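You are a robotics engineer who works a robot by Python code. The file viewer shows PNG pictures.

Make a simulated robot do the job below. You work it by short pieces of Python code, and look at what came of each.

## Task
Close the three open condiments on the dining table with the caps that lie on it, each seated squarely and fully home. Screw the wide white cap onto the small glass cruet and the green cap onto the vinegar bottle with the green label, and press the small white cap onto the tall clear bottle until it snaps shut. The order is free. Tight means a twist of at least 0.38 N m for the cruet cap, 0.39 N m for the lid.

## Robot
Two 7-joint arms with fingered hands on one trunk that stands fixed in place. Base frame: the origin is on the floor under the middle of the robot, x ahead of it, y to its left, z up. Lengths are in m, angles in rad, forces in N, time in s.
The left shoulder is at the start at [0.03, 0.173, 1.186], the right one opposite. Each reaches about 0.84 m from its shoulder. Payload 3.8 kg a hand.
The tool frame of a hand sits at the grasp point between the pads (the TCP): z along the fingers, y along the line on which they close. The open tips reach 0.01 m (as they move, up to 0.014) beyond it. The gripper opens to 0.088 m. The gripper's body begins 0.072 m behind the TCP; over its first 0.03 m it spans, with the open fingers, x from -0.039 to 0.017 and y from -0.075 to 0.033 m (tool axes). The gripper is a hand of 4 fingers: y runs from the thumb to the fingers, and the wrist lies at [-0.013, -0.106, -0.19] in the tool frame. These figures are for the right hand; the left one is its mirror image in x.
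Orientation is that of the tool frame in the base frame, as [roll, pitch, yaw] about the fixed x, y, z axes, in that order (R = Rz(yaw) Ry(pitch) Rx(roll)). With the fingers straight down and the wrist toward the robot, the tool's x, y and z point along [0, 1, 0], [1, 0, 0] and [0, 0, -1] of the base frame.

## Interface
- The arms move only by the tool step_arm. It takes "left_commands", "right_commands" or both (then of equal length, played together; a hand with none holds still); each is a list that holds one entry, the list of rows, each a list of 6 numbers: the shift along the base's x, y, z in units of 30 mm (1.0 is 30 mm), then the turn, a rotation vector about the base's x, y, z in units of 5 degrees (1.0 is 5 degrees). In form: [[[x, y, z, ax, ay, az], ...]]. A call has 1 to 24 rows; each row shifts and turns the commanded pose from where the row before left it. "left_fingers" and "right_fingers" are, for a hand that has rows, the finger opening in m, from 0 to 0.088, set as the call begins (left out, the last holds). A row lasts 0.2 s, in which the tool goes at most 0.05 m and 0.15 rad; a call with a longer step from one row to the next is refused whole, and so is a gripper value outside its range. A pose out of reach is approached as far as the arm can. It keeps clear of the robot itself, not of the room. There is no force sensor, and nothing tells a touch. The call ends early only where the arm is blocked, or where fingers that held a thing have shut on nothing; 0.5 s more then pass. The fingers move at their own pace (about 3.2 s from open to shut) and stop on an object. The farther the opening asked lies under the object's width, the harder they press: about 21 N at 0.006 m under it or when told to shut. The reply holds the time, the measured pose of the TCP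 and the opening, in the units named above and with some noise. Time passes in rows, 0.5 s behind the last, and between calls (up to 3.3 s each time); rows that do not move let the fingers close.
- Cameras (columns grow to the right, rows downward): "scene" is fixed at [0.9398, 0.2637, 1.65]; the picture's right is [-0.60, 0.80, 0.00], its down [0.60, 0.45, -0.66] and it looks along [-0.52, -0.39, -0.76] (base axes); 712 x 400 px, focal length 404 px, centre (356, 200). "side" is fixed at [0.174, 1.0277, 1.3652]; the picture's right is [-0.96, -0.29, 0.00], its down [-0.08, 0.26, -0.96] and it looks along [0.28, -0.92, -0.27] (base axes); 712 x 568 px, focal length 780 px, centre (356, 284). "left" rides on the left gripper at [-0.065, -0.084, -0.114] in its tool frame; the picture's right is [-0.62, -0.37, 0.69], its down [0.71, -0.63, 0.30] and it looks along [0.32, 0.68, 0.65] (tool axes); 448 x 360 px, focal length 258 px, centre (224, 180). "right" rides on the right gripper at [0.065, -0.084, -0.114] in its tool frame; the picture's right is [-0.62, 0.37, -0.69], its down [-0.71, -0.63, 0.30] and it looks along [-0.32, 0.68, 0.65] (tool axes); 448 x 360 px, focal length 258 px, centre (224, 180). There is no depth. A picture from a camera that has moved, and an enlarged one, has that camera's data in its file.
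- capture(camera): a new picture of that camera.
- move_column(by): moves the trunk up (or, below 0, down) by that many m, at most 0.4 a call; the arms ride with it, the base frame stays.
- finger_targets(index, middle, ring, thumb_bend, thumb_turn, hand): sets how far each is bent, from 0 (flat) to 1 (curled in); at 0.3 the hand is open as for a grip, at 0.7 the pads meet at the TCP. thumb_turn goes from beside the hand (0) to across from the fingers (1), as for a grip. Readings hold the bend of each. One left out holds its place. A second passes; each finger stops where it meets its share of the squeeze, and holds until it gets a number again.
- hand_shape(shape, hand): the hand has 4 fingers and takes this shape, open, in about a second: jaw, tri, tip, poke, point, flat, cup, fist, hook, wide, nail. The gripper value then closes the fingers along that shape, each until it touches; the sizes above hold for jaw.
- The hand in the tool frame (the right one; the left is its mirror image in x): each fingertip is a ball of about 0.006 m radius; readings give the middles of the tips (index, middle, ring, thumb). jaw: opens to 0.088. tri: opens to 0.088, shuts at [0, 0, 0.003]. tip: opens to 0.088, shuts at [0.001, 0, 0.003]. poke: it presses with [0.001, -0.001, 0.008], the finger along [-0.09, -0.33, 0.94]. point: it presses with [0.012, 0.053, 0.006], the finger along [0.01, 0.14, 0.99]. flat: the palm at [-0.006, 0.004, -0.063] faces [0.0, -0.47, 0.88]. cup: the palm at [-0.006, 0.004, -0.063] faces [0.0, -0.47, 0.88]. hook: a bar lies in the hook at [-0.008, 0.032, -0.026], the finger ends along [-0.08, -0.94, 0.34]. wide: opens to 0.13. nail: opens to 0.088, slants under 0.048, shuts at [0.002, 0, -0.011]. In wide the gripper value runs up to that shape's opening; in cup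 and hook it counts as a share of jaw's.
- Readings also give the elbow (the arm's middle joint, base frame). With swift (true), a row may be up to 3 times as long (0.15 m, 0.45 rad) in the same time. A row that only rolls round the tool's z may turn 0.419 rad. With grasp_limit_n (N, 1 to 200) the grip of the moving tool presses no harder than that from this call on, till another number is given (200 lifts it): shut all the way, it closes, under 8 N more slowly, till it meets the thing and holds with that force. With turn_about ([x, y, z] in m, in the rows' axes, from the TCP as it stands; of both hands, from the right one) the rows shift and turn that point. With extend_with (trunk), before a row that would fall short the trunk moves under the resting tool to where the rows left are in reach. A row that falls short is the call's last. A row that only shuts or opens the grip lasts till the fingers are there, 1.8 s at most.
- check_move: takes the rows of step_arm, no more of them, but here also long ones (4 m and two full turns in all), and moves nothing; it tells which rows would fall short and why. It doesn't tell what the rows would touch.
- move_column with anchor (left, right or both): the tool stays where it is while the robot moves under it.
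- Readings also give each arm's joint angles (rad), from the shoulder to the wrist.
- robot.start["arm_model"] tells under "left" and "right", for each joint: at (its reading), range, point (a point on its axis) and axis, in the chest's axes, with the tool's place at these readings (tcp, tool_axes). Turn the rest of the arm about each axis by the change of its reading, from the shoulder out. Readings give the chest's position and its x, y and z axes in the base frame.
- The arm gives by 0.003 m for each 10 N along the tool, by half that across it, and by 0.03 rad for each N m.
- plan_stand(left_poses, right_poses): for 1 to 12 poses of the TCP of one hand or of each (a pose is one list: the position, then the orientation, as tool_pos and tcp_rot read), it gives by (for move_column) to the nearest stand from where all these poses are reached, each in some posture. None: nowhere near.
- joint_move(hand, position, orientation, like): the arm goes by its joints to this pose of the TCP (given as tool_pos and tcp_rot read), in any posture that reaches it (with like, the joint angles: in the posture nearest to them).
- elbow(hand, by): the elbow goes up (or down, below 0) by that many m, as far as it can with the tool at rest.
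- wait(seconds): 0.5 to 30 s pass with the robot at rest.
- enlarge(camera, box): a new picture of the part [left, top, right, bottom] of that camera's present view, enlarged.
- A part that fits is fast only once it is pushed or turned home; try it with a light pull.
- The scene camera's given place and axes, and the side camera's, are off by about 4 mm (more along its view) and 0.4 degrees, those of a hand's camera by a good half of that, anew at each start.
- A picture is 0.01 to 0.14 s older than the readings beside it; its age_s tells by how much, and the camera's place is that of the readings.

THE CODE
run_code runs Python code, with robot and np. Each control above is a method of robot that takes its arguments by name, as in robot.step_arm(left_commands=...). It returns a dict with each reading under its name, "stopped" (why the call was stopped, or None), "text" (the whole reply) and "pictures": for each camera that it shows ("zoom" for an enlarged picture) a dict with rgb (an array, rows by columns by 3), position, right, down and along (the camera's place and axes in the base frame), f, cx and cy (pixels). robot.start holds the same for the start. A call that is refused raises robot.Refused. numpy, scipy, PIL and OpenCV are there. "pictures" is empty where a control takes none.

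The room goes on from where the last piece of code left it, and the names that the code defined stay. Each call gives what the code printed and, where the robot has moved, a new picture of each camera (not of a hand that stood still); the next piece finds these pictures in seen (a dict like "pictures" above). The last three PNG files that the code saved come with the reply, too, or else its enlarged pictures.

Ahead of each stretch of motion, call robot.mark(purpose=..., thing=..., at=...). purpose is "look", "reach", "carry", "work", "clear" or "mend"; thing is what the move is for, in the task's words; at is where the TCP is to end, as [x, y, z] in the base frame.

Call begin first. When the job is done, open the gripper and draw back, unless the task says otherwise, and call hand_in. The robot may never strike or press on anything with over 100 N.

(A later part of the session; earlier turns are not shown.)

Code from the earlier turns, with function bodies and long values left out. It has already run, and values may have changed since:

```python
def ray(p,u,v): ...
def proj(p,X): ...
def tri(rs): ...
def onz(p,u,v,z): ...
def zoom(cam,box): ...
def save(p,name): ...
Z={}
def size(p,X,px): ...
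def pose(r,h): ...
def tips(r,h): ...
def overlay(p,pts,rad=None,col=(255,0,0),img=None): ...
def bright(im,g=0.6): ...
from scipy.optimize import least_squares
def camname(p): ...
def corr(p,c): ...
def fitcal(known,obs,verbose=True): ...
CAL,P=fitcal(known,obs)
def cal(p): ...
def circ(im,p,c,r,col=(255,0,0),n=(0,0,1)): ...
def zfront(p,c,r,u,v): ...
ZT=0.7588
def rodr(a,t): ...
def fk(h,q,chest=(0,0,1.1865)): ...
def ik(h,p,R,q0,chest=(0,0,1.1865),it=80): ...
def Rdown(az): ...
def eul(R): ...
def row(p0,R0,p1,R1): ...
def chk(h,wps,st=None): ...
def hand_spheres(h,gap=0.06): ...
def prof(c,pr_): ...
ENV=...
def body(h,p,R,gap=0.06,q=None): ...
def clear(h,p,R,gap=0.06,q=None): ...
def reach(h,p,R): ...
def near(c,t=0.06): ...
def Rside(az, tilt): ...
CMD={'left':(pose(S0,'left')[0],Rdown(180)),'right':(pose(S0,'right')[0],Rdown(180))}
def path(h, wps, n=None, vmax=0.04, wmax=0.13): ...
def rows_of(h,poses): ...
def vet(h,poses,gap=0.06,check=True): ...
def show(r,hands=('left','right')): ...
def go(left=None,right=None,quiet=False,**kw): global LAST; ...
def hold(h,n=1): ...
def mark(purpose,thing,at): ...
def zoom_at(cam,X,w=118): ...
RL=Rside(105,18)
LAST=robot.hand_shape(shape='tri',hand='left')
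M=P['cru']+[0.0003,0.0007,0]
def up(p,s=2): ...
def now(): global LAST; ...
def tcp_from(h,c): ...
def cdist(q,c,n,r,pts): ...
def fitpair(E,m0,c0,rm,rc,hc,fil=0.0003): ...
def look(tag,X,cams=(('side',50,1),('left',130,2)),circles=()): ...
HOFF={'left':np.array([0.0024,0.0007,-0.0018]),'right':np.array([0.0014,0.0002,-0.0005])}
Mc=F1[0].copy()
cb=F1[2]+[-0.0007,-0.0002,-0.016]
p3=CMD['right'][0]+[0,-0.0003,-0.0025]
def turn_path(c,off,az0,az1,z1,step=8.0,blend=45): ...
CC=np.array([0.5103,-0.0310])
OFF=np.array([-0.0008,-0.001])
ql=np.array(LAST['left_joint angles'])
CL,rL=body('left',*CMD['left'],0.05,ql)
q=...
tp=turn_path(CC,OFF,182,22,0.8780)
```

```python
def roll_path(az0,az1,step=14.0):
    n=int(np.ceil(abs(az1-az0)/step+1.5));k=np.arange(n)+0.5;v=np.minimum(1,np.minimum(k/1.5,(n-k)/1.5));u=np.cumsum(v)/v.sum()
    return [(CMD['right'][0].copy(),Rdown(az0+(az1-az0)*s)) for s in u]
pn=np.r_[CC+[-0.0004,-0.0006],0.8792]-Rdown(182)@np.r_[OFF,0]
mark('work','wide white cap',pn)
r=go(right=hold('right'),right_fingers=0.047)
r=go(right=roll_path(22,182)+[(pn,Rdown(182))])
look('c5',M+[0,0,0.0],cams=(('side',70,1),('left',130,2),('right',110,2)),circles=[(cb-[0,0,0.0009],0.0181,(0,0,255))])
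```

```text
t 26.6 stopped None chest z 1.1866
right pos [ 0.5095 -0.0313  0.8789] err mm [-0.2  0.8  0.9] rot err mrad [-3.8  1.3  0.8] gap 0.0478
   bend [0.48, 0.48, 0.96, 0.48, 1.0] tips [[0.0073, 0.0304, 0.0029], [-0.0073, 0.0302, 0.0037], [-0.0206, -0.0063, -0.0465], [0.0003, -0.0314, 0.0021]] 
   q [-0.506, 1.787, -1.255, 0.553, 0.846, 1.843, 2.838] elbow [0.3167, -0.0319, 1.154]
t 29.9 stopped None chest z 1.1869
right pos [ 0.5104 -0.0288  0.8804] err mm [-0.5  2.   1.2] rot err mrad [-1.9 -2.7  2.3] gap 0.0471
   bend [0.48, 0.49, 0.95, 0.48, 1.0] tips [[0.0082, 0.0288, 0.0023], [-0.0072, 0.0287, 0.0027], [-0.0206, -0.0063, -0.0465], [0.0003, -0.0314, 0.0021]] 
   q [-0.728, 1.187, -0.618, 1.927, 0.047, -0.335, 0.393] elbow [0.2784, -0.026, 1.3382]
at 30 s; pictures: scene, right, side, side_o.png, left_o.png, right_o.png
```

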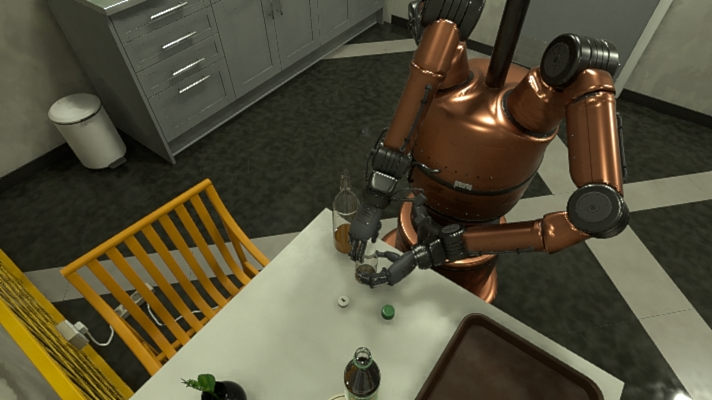

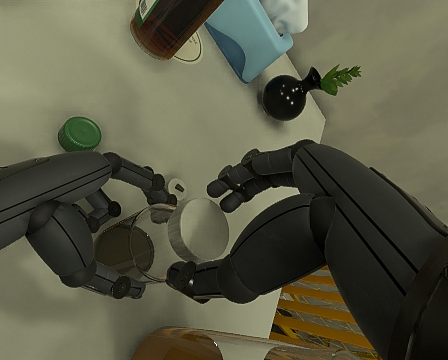

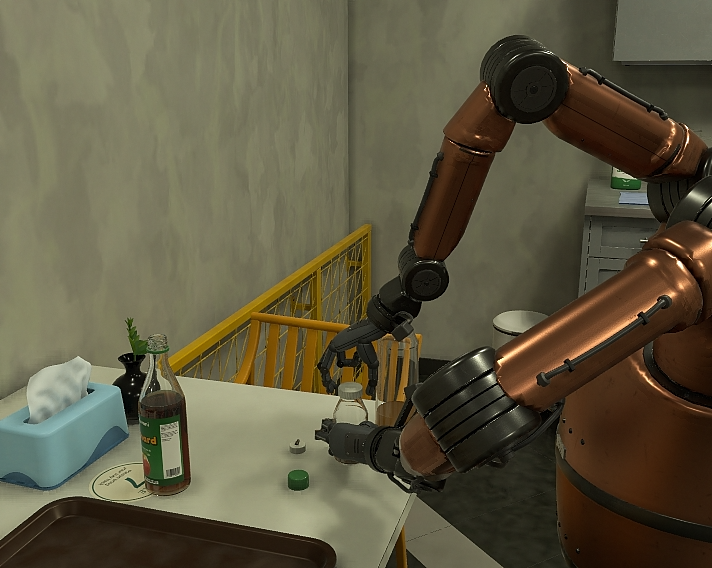

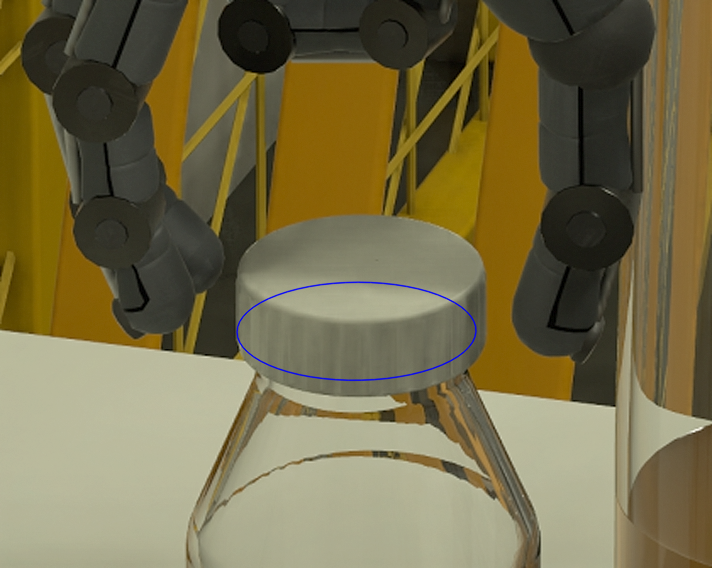

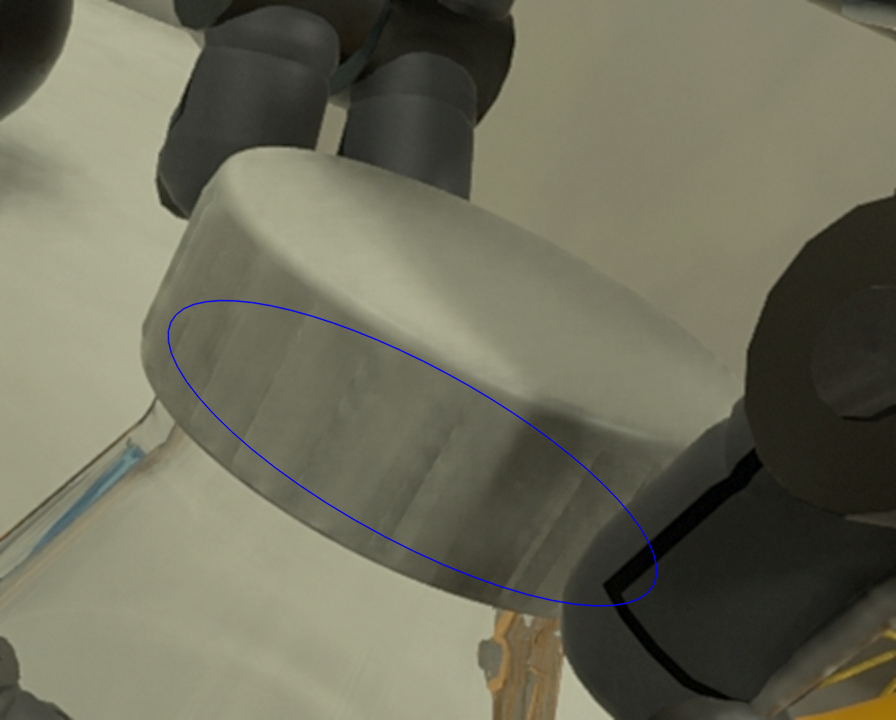

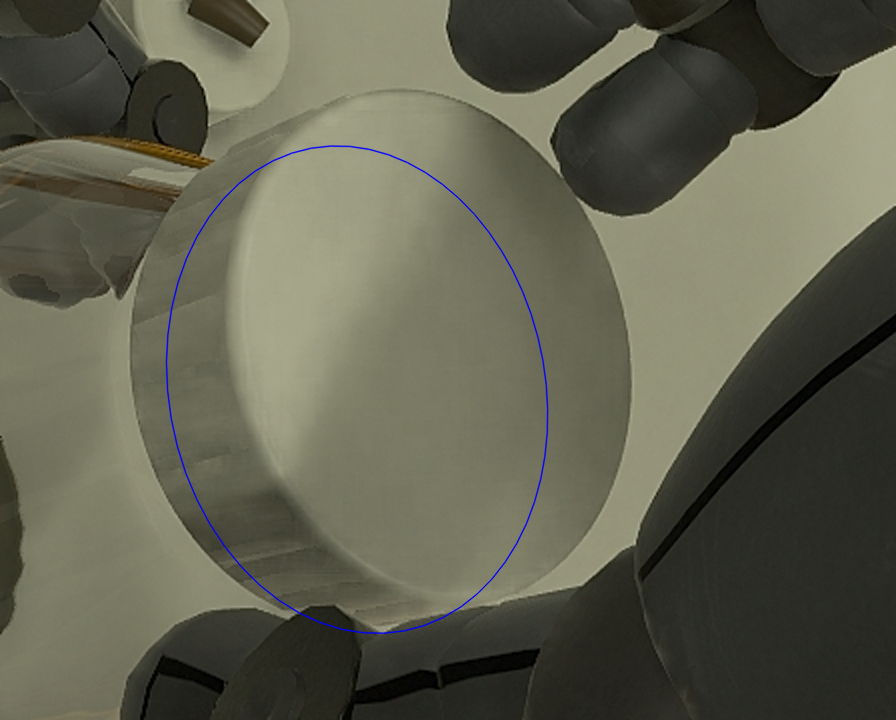

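```python
def qof(k):
    z=Z[k];return cal(z) if camname(z)!='hand' else corr(z,np.r_[HOFF[k.split('_')[-1]],0,0,0])
def fitcap(E,c0,rc,hc,fil=0.0003):
    def res(x):
        c=x[:3];cn=np.r_[x[3:5],1];r=[*(x[3:5]/0.08),(x[5]-rc)/0.0003,(x[6]-hc)/0.0003,*((c-c0)/0.01)]
        for k,e in E.items():
            if 'b' in e:r+=list(cdist(qof(k),c,cn,x[5],e['b'])/0.0002)
            if 't' in e:r+=list(cdist(qof(k),c+cn/np.linalg.norm(cn)*(x[6]-fil),cn,x[5]-fil,e['t'])/0.0003)
        return np.array(r)
    s=least_squares(res,np.r_[c0,0,0,rc,hc],x_scale=0.001);sd=np.sqrt(np.diag(np.linalg.inv(s.jac.T@s.jac)))
    print('cost',round(s.cost,1),'bottom',s.x[:3],sd[:3],'tilt',s.x[3:5],sd[3:5],'size',s.x[5:]);return s.x
x=fitcap({'c5_side':{'b':[(361,396),(237,345),(485,340),(280,384),(440,384)],'t':[(361,214),(280,227),(440,225)]},
 'c5_left':{'b':[(141,358),(200,443),(300,517),(420,582),(560,617)],'t':[(270,147),(400,173),(560,247),(690,338)]},
 'c5_right':{'b':[(131,340),(160,480),(230,580),(150,232)],'t':[(400,89),(552,163),(618,285),(632,390),(605,520)]}},cb,0.0186,0.0125)
```

```text
cost 30.4 bottom [ 0.5097 -0.0274  0.8697] [0.0001 0.0002 0.0002] tilt [-0.0001  0.0345] [0.0089 0.009 ] size [0.0186 0.0126]
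at 30 s; pictures: none, as the robot has not moved
```

```python
show(LAST,['left'])
cx=np.array([0.5097,-0.0274])
look('c6',[*cx,0.815],cams=(('scene',100,1),('side',130,1),('right',200,2)),circles=[([*cx,0.8697],0.0186,(0,0,255)),([*cx,0.836],0.0268,(255,0,0)),([*cx,0.777],0.0268,(255,0,0))])
```

```text
t 29.9 stopped None chest z 1.1869
left pos [ 0.5101 -0.0292  0.8135] err mm [-0.2  0.4  0.9] rot err mrad [1.4 4.8 2.5] gap 0.0422
   bend [0.49, 0.48, 1.0, 0.55, 1.0] tips [[-0.0074, 0.0289, 0.0025], [0.0066, 0.0301, 0.0037], [0.0217, -0.003, -0.0547], [-0.0002, -0.03, 0.0023]] 
   q [0.777, 1.721, 0.592, 1.686, -0.911, -0.689, 0.44] elbow [0.2683, 0.3438, 1.0409]
at 30 s; pictures: scene_o.png, side_o.png, right_o.png
```

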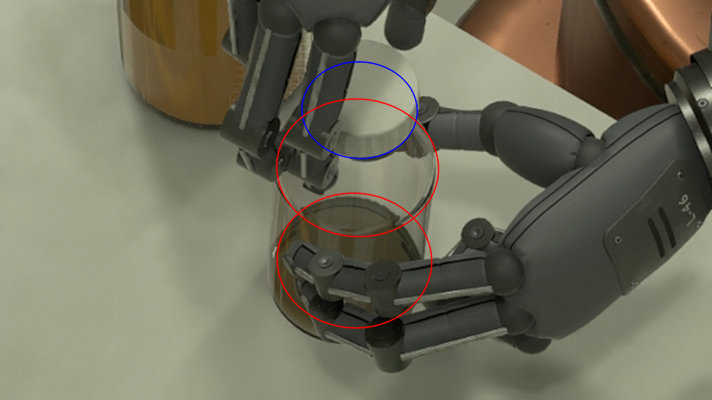

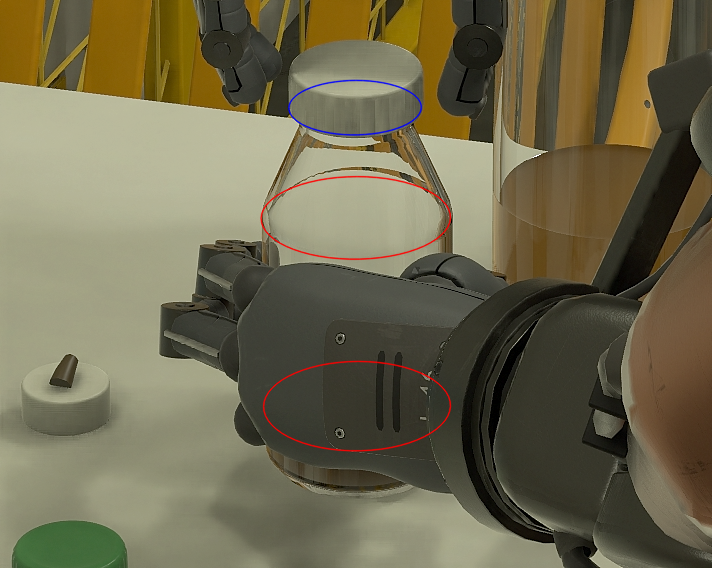

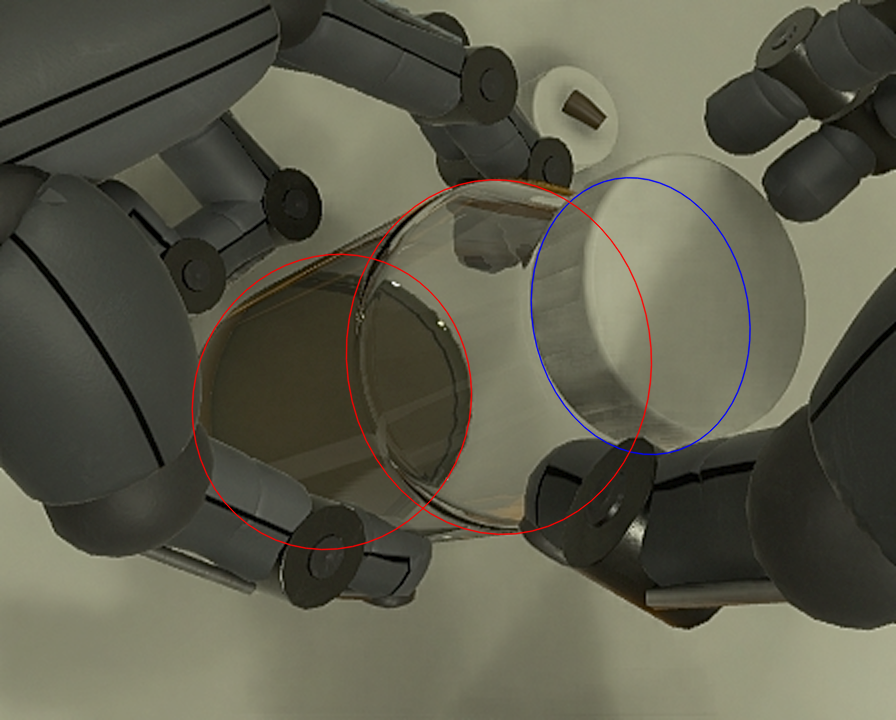

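```python
CC=np.array([0.5103,-0.0318]);OFF=np.array([-0.0003,-0.0007])
tp=turn_path(CC,OFF,182,70,0.8772)
mark('work','wide white cap',tp[-1][0])
r=go(right=hold('right'),right_fingers=0.0)
r=go(right=tp);show(LAST,['left'])
look('c7',M+[0,0,0.0],cams=(('side',70,1),('left',130,2),('right',110,2)),circles=[([0.5105,-0.0305,0.869],0.0186,(0,0,255))])
```

```text
t 31.4 stopped None chest z 1.1869
right pos [ 0.5102 -0.029   0.8801] err mm [-0.7  1.8  0.9] rot err mrad [-1.9 -2.7  2.3] gap 0.0264
   bend [0.57, 0.59, 0.98, 0.57, 1.0] tips [[0.0084, 0.02, 0.0027], [-0.0075, 0.0177, 0.0033], [-0.0206, -0.0063, -0.0509], [-0.0001, -0.0228, 0.0023]] 
   q [-0.728, 1.187, -0.618, 1.927, 0.047, -0.335, 0.394] elbow [0.2764, -0.0268, 1.3414]
t 34.9 stopped None chest z 1.1869
right pos [ 0.5113 -0.0315  0.8799] err mm [1.  1.1 2.7] rot err mrad [-2.8 -0.1 12.1] gap 0.0237
   bend [0.58, 0.58, 1.0, 0.6, 1.0] tips [[0.0076, 0.0193, 0.0026], [-0.007, 0.0195, 0.003], [-0.0211, -0.0035, -0.0549], [-0.005, -0.0221, 0.0009]] 
   q [-0.885, 1.843, -1.342, 1.045, 0.696, 1.41, 2.002] elbow [0.255, 0.0605, 1.1753]
t 34.9 stopped None chest z 1.1869
left pos [ 0.5107 -0.0309  0.8125] err mm [ 0.4 -1.3 -0.1] rot err mrad [ 3.8  7.4 -5.2] gap 0.0422
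   bend [0.49, 0.48, 1.0, 0.55, 1.0] tips [[-0.0074, 0.0289, 0.0025], [0.0066, 0.0301, 0.0037], [0.0217, -0.003, -0.0547], [0.0002, -0.0293, 0.0029]] 
   q [0.775, 1.717, 0.592, 1.682, -0.918, -0.679, 0.447] elbow [0.2696, 0.3438, 1.0452]
at 35 s; pictures: scene, right, side, side_o.png, left_o.png, right_o.png
```

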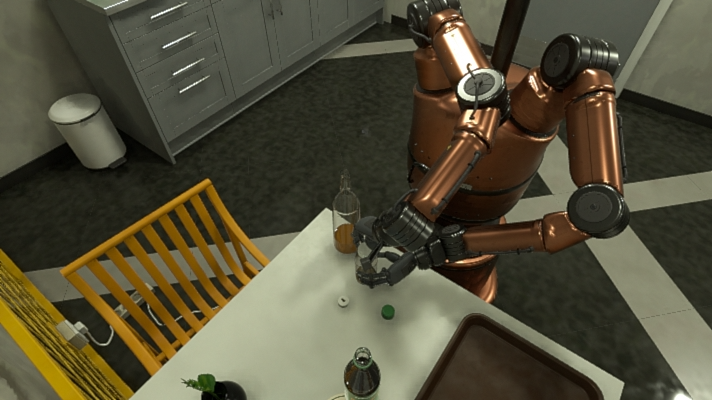

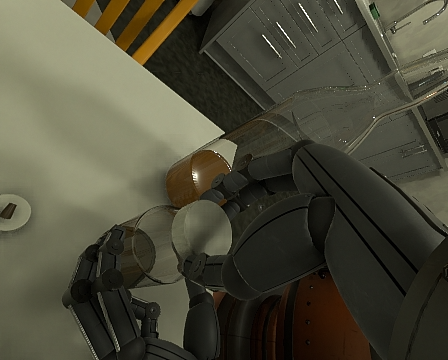

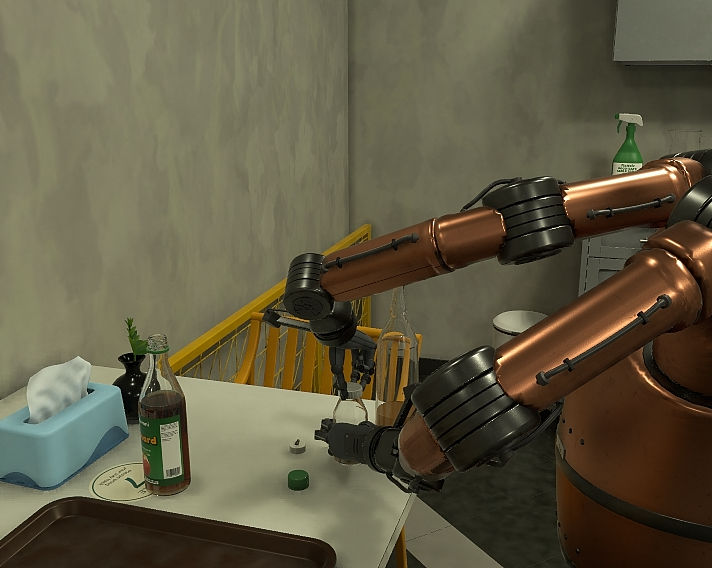

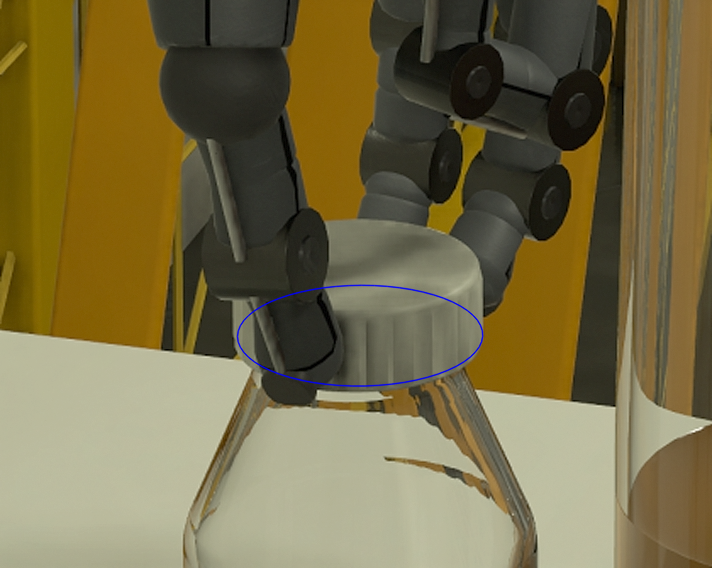

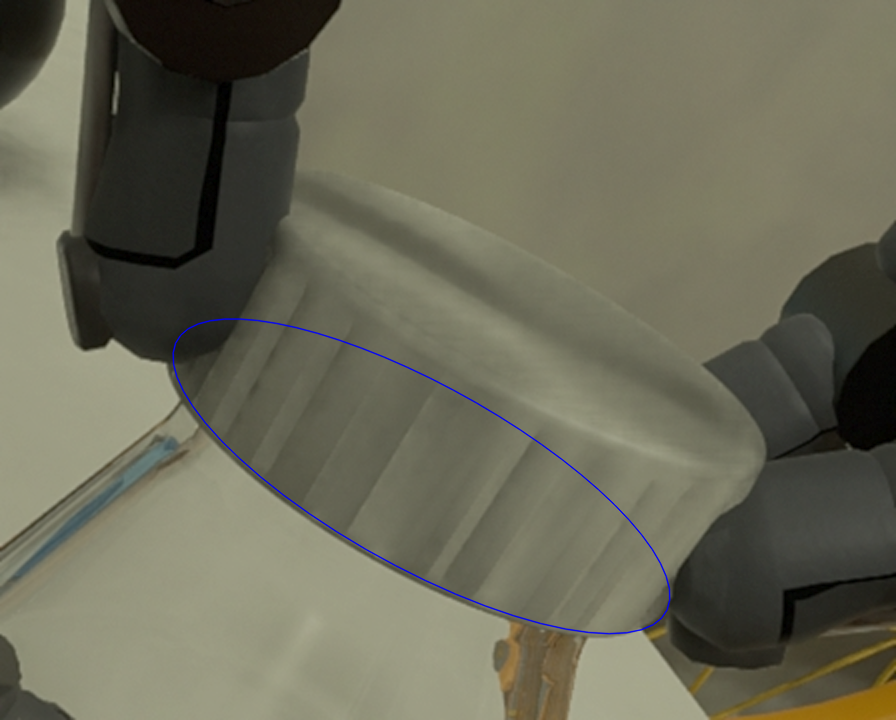

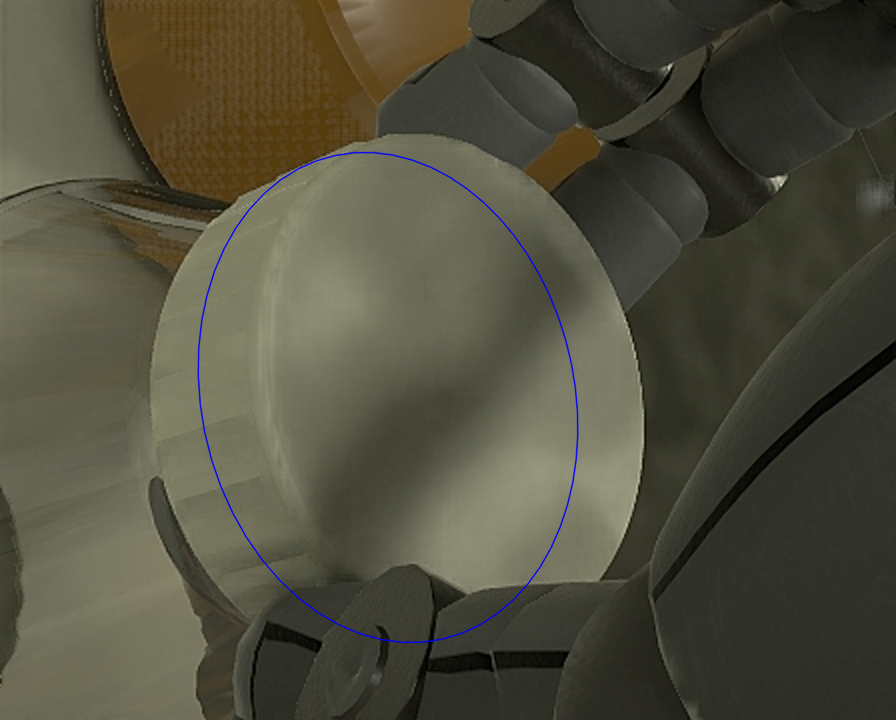

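```python
tp=turn_path(CC,OFF,70,54,0.8782,step=5)
r=go(right=tp);show(LAST,['left'])
look('c8',M+[0,0,0.0],cams=(('side',70,1),('left',130,2),('right',110,2)),circles=[([0.5105,-0.0305,0.869],0.0186,(0,0,255))])
```

```text
t 36.3 stopped None chest z 1.1869
right pos [ 0.5109 -0.0301  0.879 ] err mm [0.8 2.4 0.8] rot err mrad [-6.9 -0.  17.3] gap 0.0227
   bend [0.59, 0.58, 1.0, 0.6, 1.0] tips [[0.0092, 0.0178, 0.0033], [-0.0082, 0.0188, 0.0033], [-0.0211, -0.0035, -0.0549], [-0.0041, -0.0222, 0.0017]] 
   q [-0.759, 1.831, -1.34, 0.864, 0.726, 1.599, 2.262] elbow [0.2788, 0.0352, 1.1654]
t 36.3 stopped None chest z 1.1869
left pos [ 0.5105 -0.0306  0.8127] err mm [ 0.2 -1.   0.1] rot err mrad [  3.1  10.1 -14.8] gap 0.0427
   bend [0.49, 0.48, 1.0, 0.55, 1.0] tips [[-0.0081, 0.0288, 0.0034], [0.0069, 0.0313, 0.0037], [0.0217, -0.003, -0.0547], [0.0007, -0.0293, 0.0019]] 
   q [0.775, 1.714, 0.593, 1.682, -0.925, -0.668, 0.456] elbow [0.2677, 0.3402, 1.0451]
at 36 s; pictures: scene, right, side, side_o.png, left_o.png, right_o.png
```

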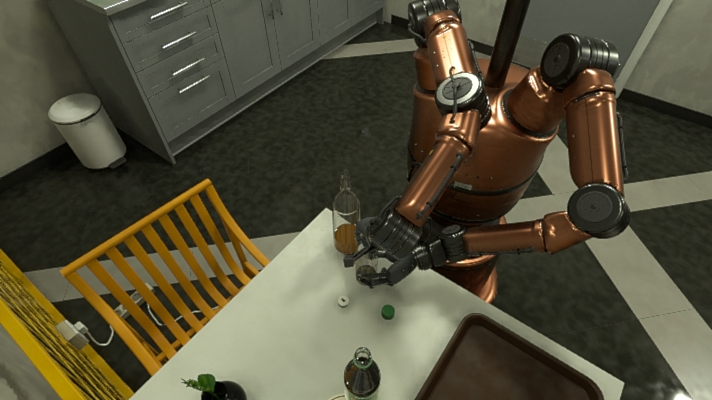

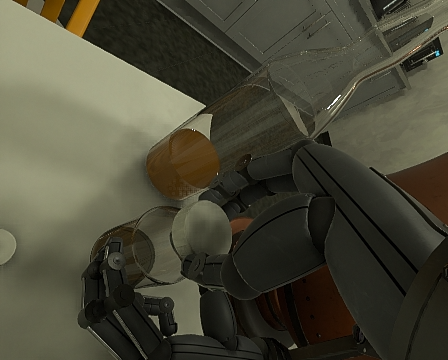

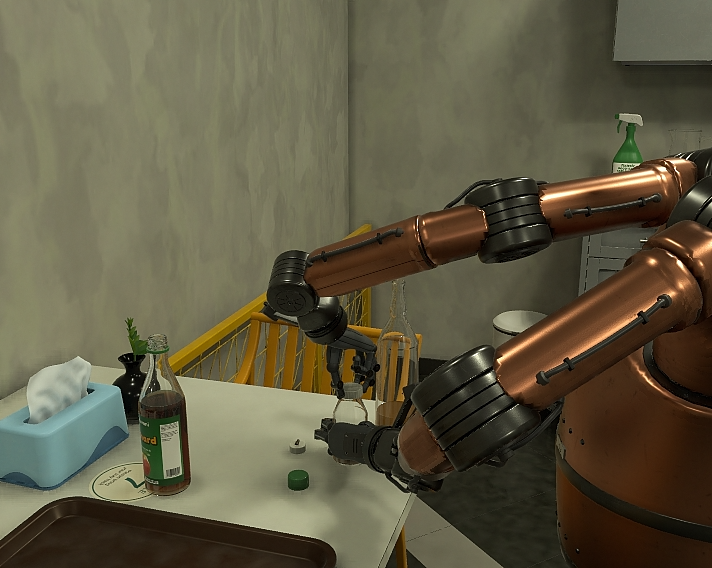

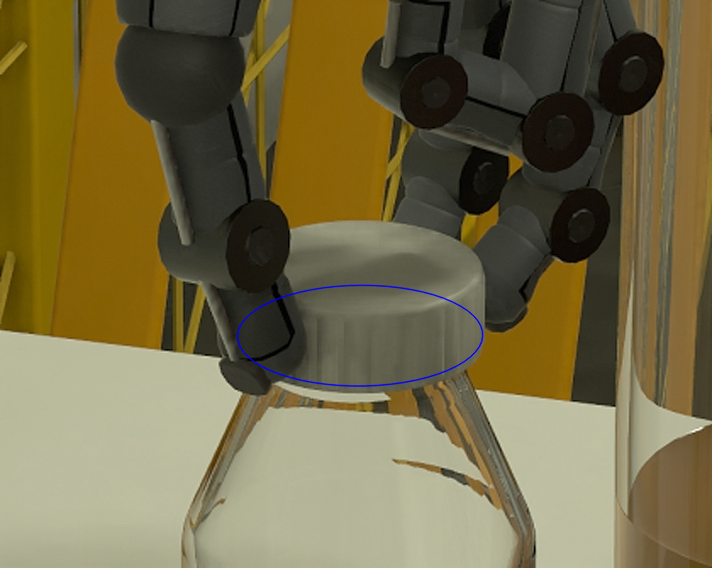

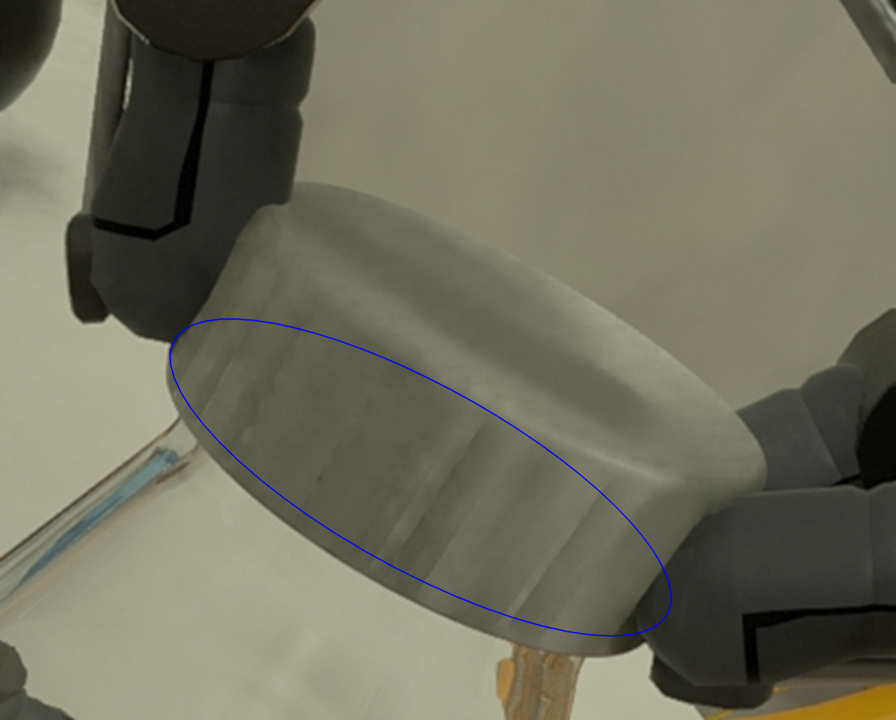

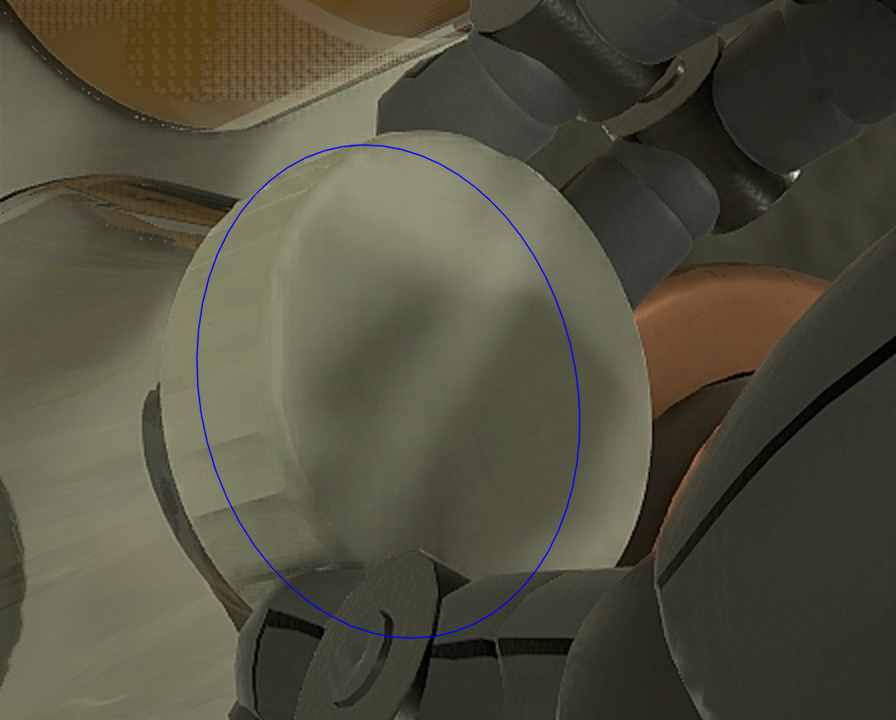

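```python
tp=turn_path(CC+[0,-0.001],OFF,54,46,0.8782,step=4)
r=go(right=tp);show(LAST,['left'])
look('c9',M+[0,0,0.0],cams=(('side',70,1),('left',130,2),('right',110,2)),circles=[([0.5105,-0.0305,0.869],0.0186,(0,0,255))])
```

```text
t 37.4 stopped None chest z 1.1869
right pos [ 0.5097 -0.0304  0.8781] err mm [-0.3  2.3 -0.1] rot err mrad [-4.7  3.1 15.9] gap 0.0223
   bend [0.59, 0.58, 1.0, 0.6, 1.0] tips [[0.0078, 0.0181, 0.0032], [-0.0061, 0.0187, 0.0044], [-0.0211, -0.0035, -0.0549], [-0.0052, -0.0223, 0.0017]] 
   q [-0.689, 1.82, -1.332, 0.77, 0.752, 1.684, 2.398] elbow [0.2915, 0.018, 1.1616]
t 37.4 stopped None chest z 1.1869
left pos [ 0.5104 -0.0309  0.8125] err mm [ 0.1 -1.3 -0.1] rot err mrad [  3.1  10.1 -16.8] gap 0.0426
   bend [0.48, 0.47, 1.0, 0.56, 1.0] tips [[-0.0068, 0.0304, 0.0028], [0.006, 0.0304, 0.0037], [0.0217, -0.003, -0.0547], [0.0009, -0.0283, 0.0013]] 
   q [0.775, 1.716, 0.592, 1.681, -0.927, -0.668, 0.456] elbow [0.2677, 0.3402, 1.0451]
at 37 s; pictures: scene, right, side, side_o.png, left_o.png, right_o.png
```

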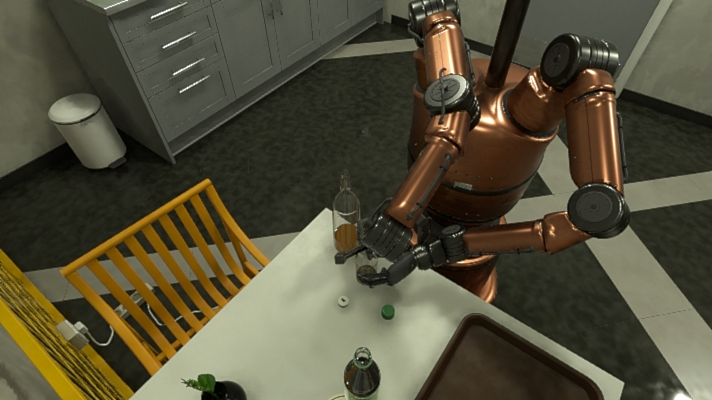

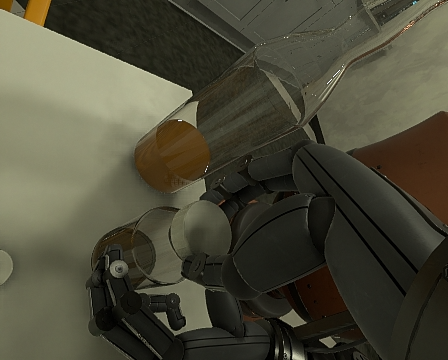

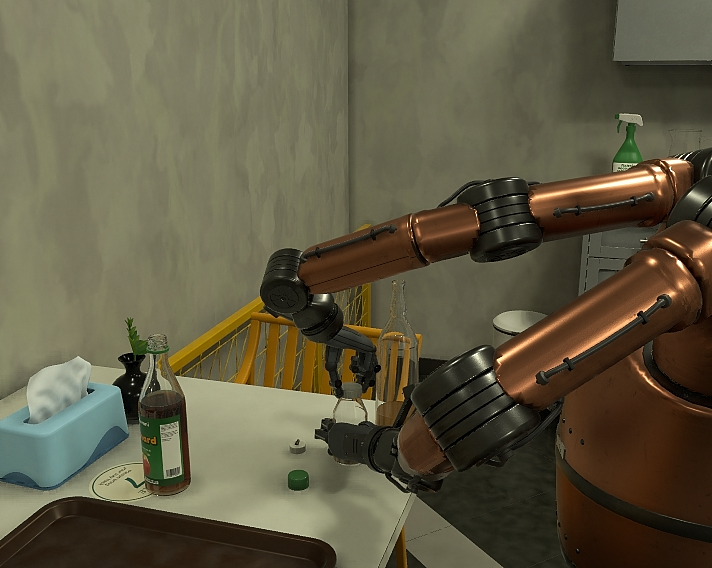

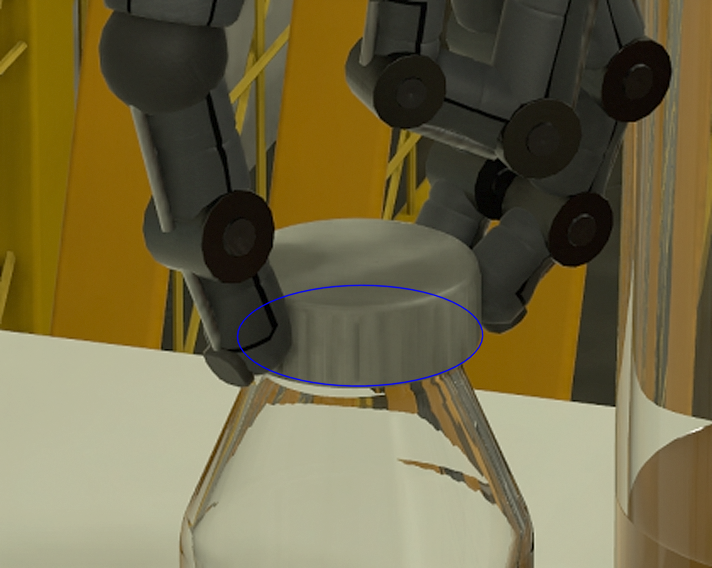

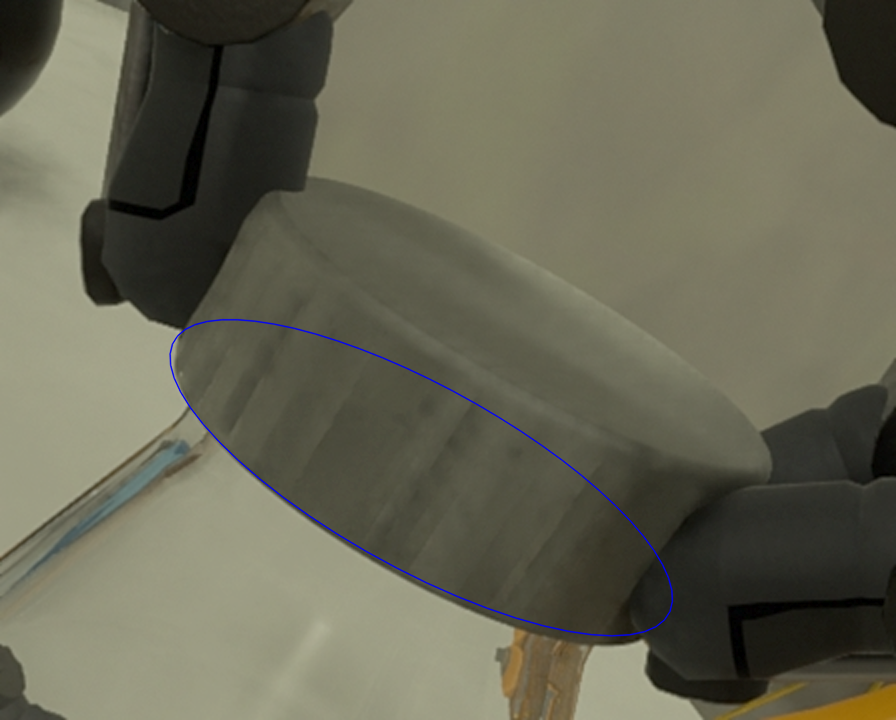

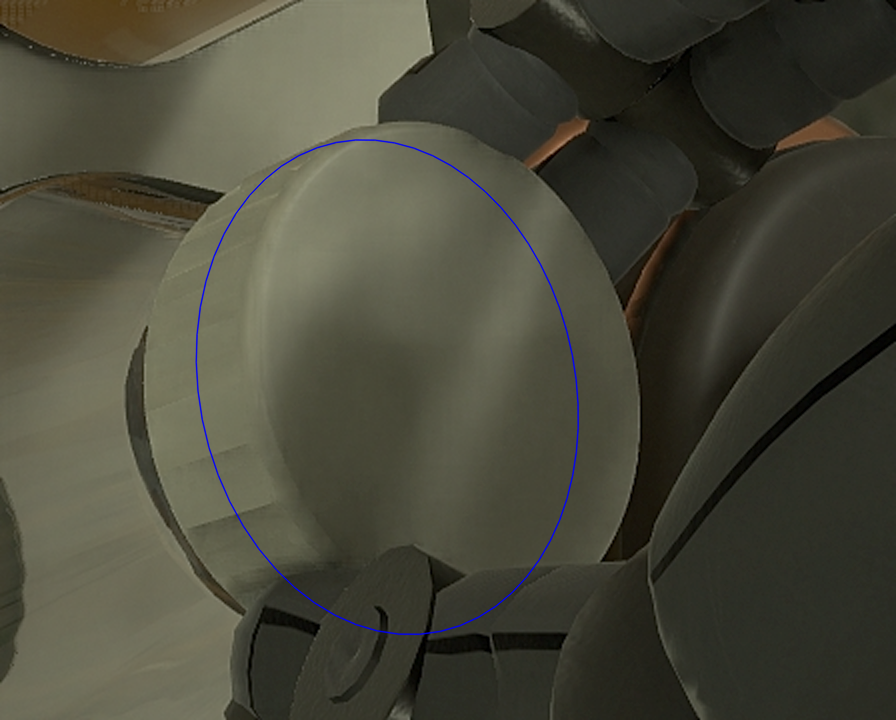

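```python
mark('clear','wide white cap',[0.51,-0.032,0.92])
r=go(right=hold('right'),right_fingers=0.047);show(LAST,['left'])
look('c10',M+[0,0,0.0],cams=(('side',70,1),('left',130,2)),circles=[([0.5105,-0.0305,0.869],0.0186,(0,0,255))])
```

```text
t 38.7 stopped None chest z 1.1869
right pos [ 0.5098 -0.0324  0.8799] err mm [-0.2  0.3  1.7] rot err mrad [-4.   2.5 -0.1] gap 0.0493
   bend [0.48, 0.48, 0.95, 0.46, 1.0] tips [[0.0077, 0.0301, 0.0039], [-0.0065, 0.0301, 0.0045], [-0.022, -0.0063, -0.0471], [-0.0007, -0.0313, 0.0028]] 
   q [-0.684, 1.819, -1.332, 0.764, 0.757, 1.691, 2.412] elbow [0.2916, 0.0169, 1.1599]
t 38.7 stopped None chest z 1.1869
left pos [ 0.5089 -0.0296  0.8132] err mm [-1.4 -0.   0.6] rot err mrad [3.1 2.3 0. ] gap 0.0422
   bend [0.49, 0.48, 1.0, 0.55, 0.98] tips [[-0.0056, 0.0292, 0.0026], [0.0074, 0.0296, 0.004], [0.0217, -0.003, -0.0547], [-0.0033, -0.0292, 0.0023]] 
   q [0.777, 1.721, 0.592, 1.686, -0.913, -0.689, 0.44] elbow [0.2664, 0.3409, 1.0438]
at 39 s; pictures: scene, right, side, side_o.png, left_o.png
```

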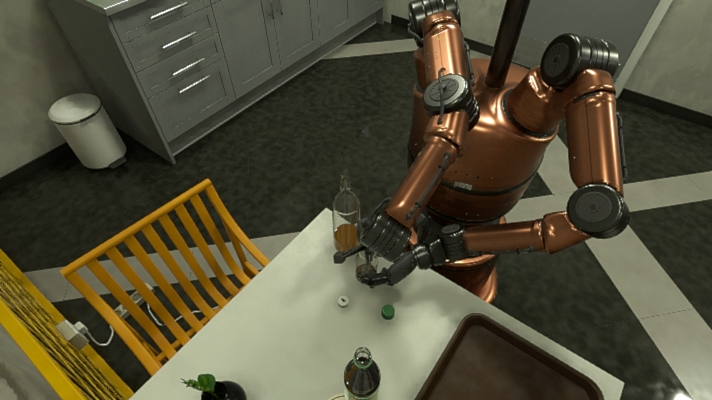

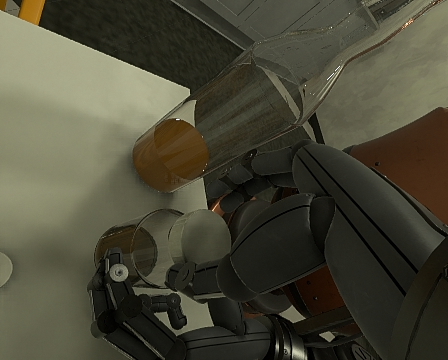

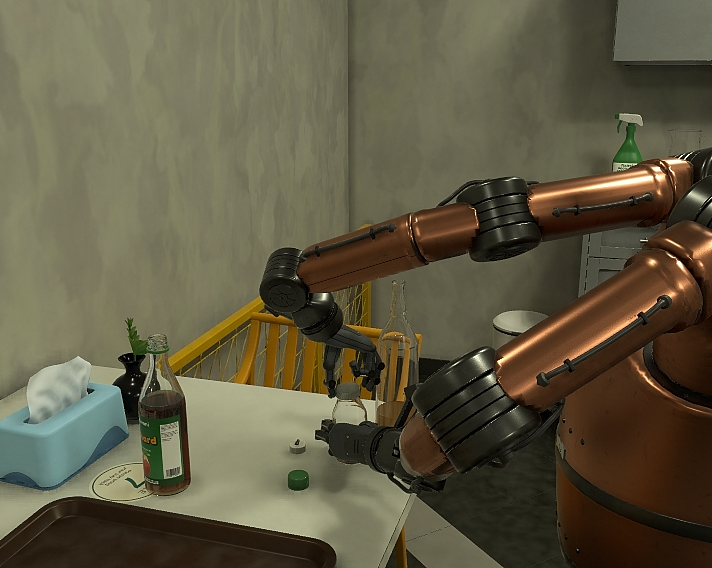

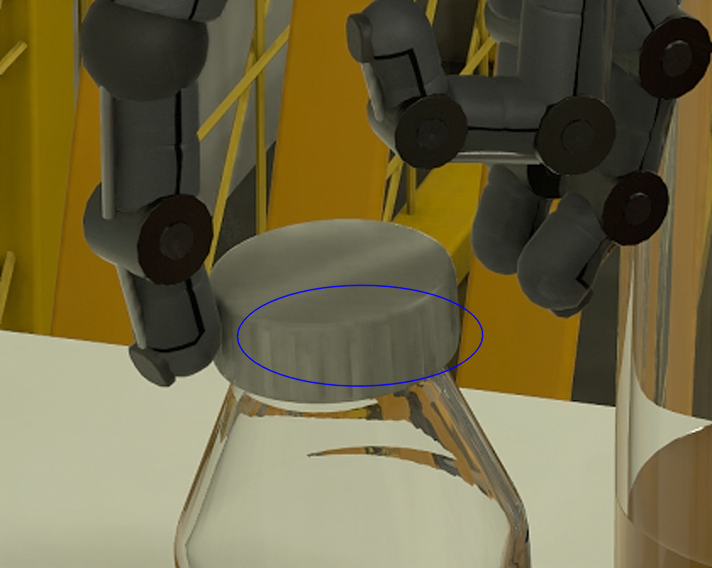

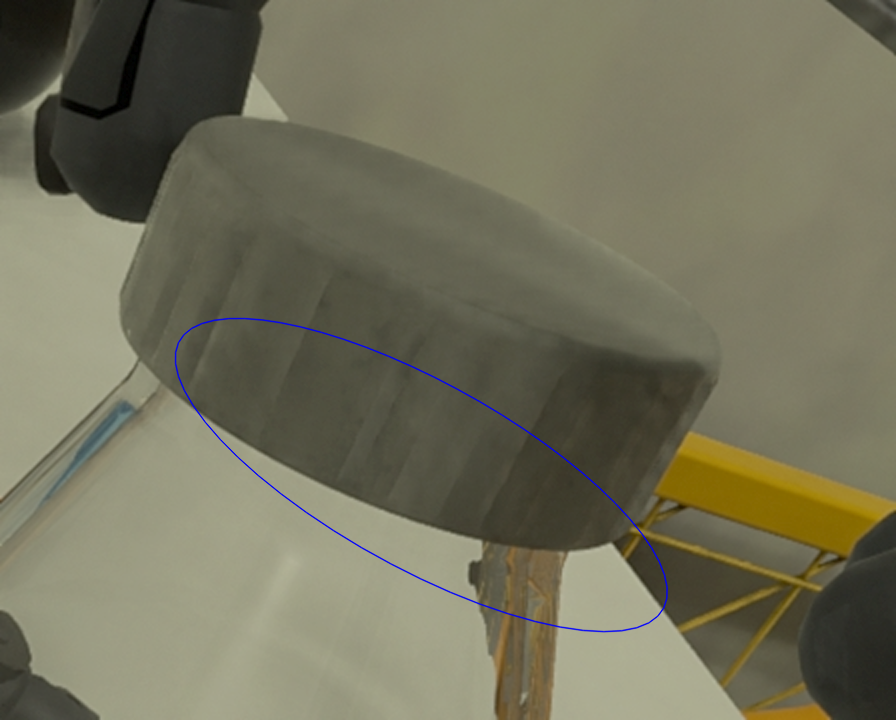

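```python
mark('clear','small glass cruet',CMD['left'][0]-RL[:,2]*0.07)
r=go(left=hold('left'),left_fingers=0.072)
look('c11',M+[0,0,-0.045],cams=(('side',130,1),('scene',118,1)),circles=[([0.5105,-0.0305,0.869],0.0186,(0,0,255))])
RV=Rside(122,12);pv=np.array([*P['vin'][:2],0.868])-RV[:,2]*0.0035
lp=path('left',[(CMD['left'][0]-RL[:,2]*0.07+[0,0,0.005],RL),([0.57,0.15,0.875],Rside(113,14)),(pv-RV[:,2]*0.085,RV),(pv-RV[:,2]*0.05,RV),(pv,RV)],vmax=0.03)
vet('left',lp,0.088)
for p,R in lp: print(p,reach('left',p,R),near(clear('left',p,R,0.088)))
```

```text
t 40.0 stopped None chest z 1.1869
left pos [ 0.5089 -0.0297  0.8133] err mm [-1.4 -0.1  0.7] rot err mrad [-0.2  3.   2.3] gap 0.0718
   bend [0.37, 0.37, 0.96, 0.38, 0.98] tips [[-0.0079, 0.0421, 0.0037], [0.0073, 0.042, 0.0029], [0.0214, -0.005, -0.0474], [-0.0005, -0.0425, 0.0016]] 
   q [0.777, 1.721, 0.592, 1.686, -0.913, -0.689, 0.44] elbow [0.2664, 0.3409, 1.0438]
left 17 rows; max step 0.033107479292647075 0.03396804078314829 {'tall': 0.045, 'cru': 0.015, 'vin': 0.005, 'vase': 0.208, 'tray': 0.054, 'tissue': 0.092, 'table': 0.028} q [ 0.5816  1.7471  0.7767  0.7853 -1.5033 -0.4217  1.4479]
every row is in reach
left fingertips at the last pose, as now bent (base frame): [[0.779, 0.148, 0.875], [0.777, 0.152, 0.862], [0.71, 0.171, 0.858], [0.705, 0.106, 0.87]]
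[ 0.506  -0.0212  0.8163] 0.461 {'tall': 0.045, 'cru': 0.015}
[0.4971 0.0036 0.827 ] 0.446 {'cru': 0.022}
[0.4932 0.0291 0.8372] 0.436 {'cru': 0.042}
[0.4961 0.0545 0.8461] 0.432 {'cru': 0.058}
[0.5076 0.0807 0.8548] 0.435 {}
[0.5251 0.1061 0.8627] 0.444 {}
[0.5458 0.129  0.8694] 0.458 {}
[0.5667 0.1475 0.8744] 0.472 {}
[0.5894 0.1626 0.878 ] 0.488 {}
[0.6181 0.1773 0.8813] 0.508 {}
[0.6486 0.1899 0.884 ] 0.531 {'vin': 0.053}
[0.6768 0.1984 0.8858] 0.552 {'vin': 0.052}
[0.6986 0.2009 0.8863] 0.567 {'vin': 0.054}
[0.7134 0.175  0.8798] 0.577 {'vin': 0.03}
[0.7284 0.1508 0.8737] 0.589 {'vin': 0.014, 'tray': 0.059}
[0.7378 0.1358 0.87  ] 0.597 {'vin': 0.008, 'tray': 0.055}
[0.7409 0.1307 0.8687] 0.6 {'vin': 0.005, 'tray': 0.054}
at 40 s; pictures: scene, left, side, side_o.png, scene_o.png
```

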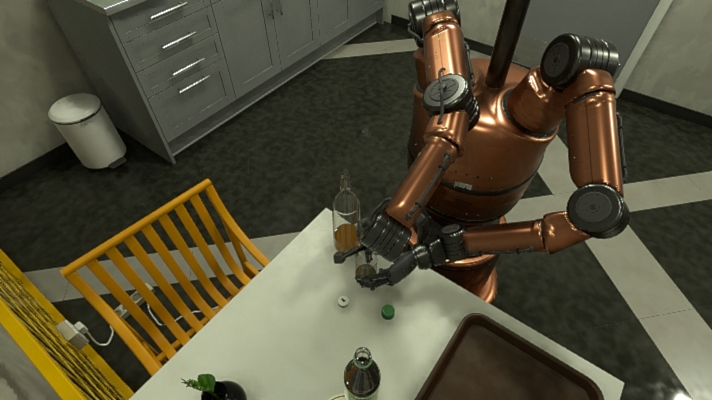

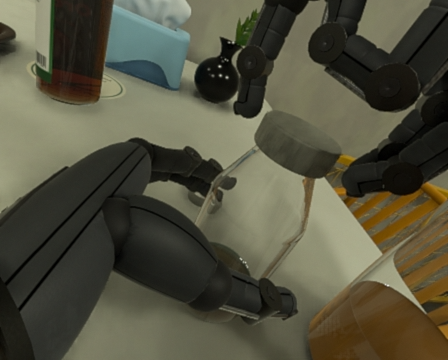

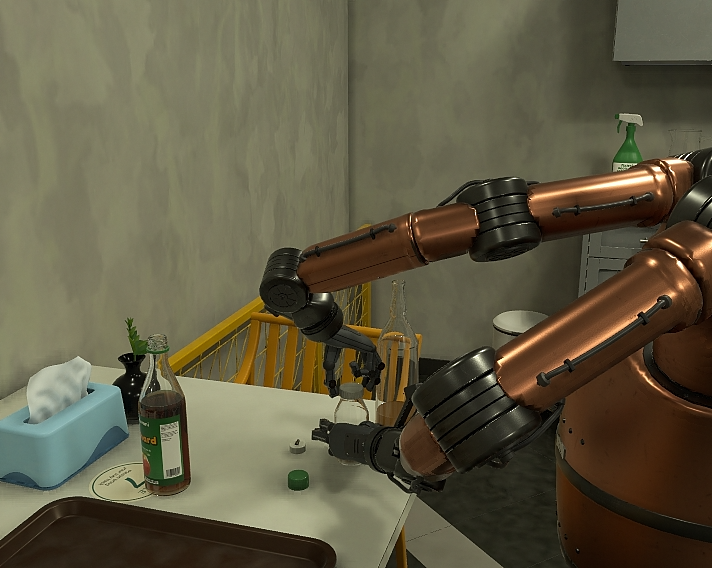

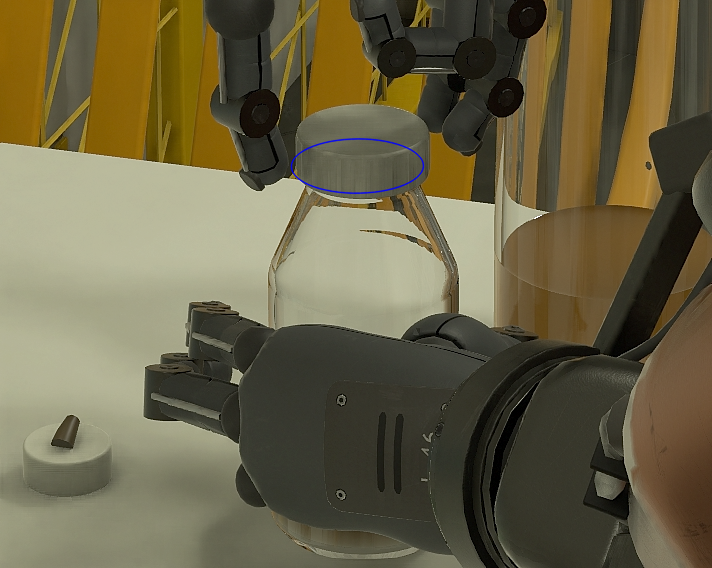

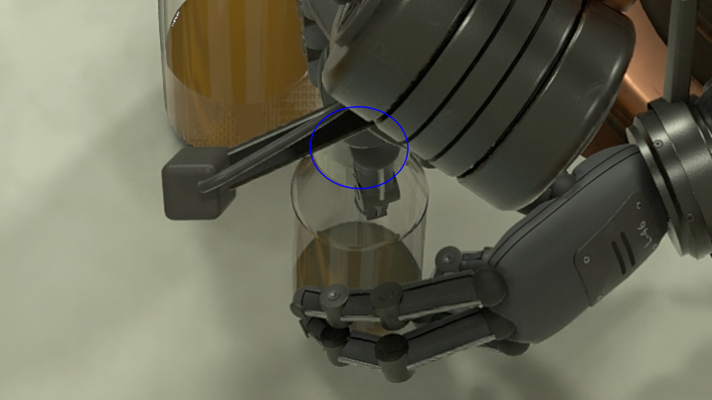

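```python
ENV['cru']=prof([0.5095,-0.030],[(ZT,.027),(0.836,.027),(0.864,.019),(0.883,.019)])
mark('reach','vinegar bottle',pv)
r=go(left=lp,left_fingers=0.088)
T=tips(LAST,'left')
for cam,w in(('scene',118),('side',160),('left',448)):
    z=zoom_at(cam,P['vin']-[0,0,0.09],w);Z['v1_'+cam]=z;q=cal(z)
    im=overlay(q,T[[0,1,3]],0.006,img=bright(q['rgb'],0.7))
    circ(im,q,P['vin'],0.013);circ(im,q,[*P['vin'][:2],0.868],0.033,(0,0,255));save(im,cam+'_o.png')
```

```text
t 43.9 stopped None chest z 1.1852
left pos [0.7405 0.1309 0.8676] err mm [-0.4  0.2 -1.1] rot err mrad [ 0.7 -0.4  1.2] gap 0.0828
   bend [0.3, 0.3, 0.95, 0.33, 0.97] tips [[-0.0076, 0.0491, 0.0023], [0.007, 0.0499, 0.0031], [0.0217, -0.0055, -0.0471], [0.0004, -0.0497, 0.0004]] 
   q [0.574, 1.742, 0.759, 0.782, -1.484, -0.429, 1.449] elbow [0.3049, 0.2866, 1.0575]
at 44 s; pictures: scene, left, side, scene_o.png, side_o.png, left_o.png
```

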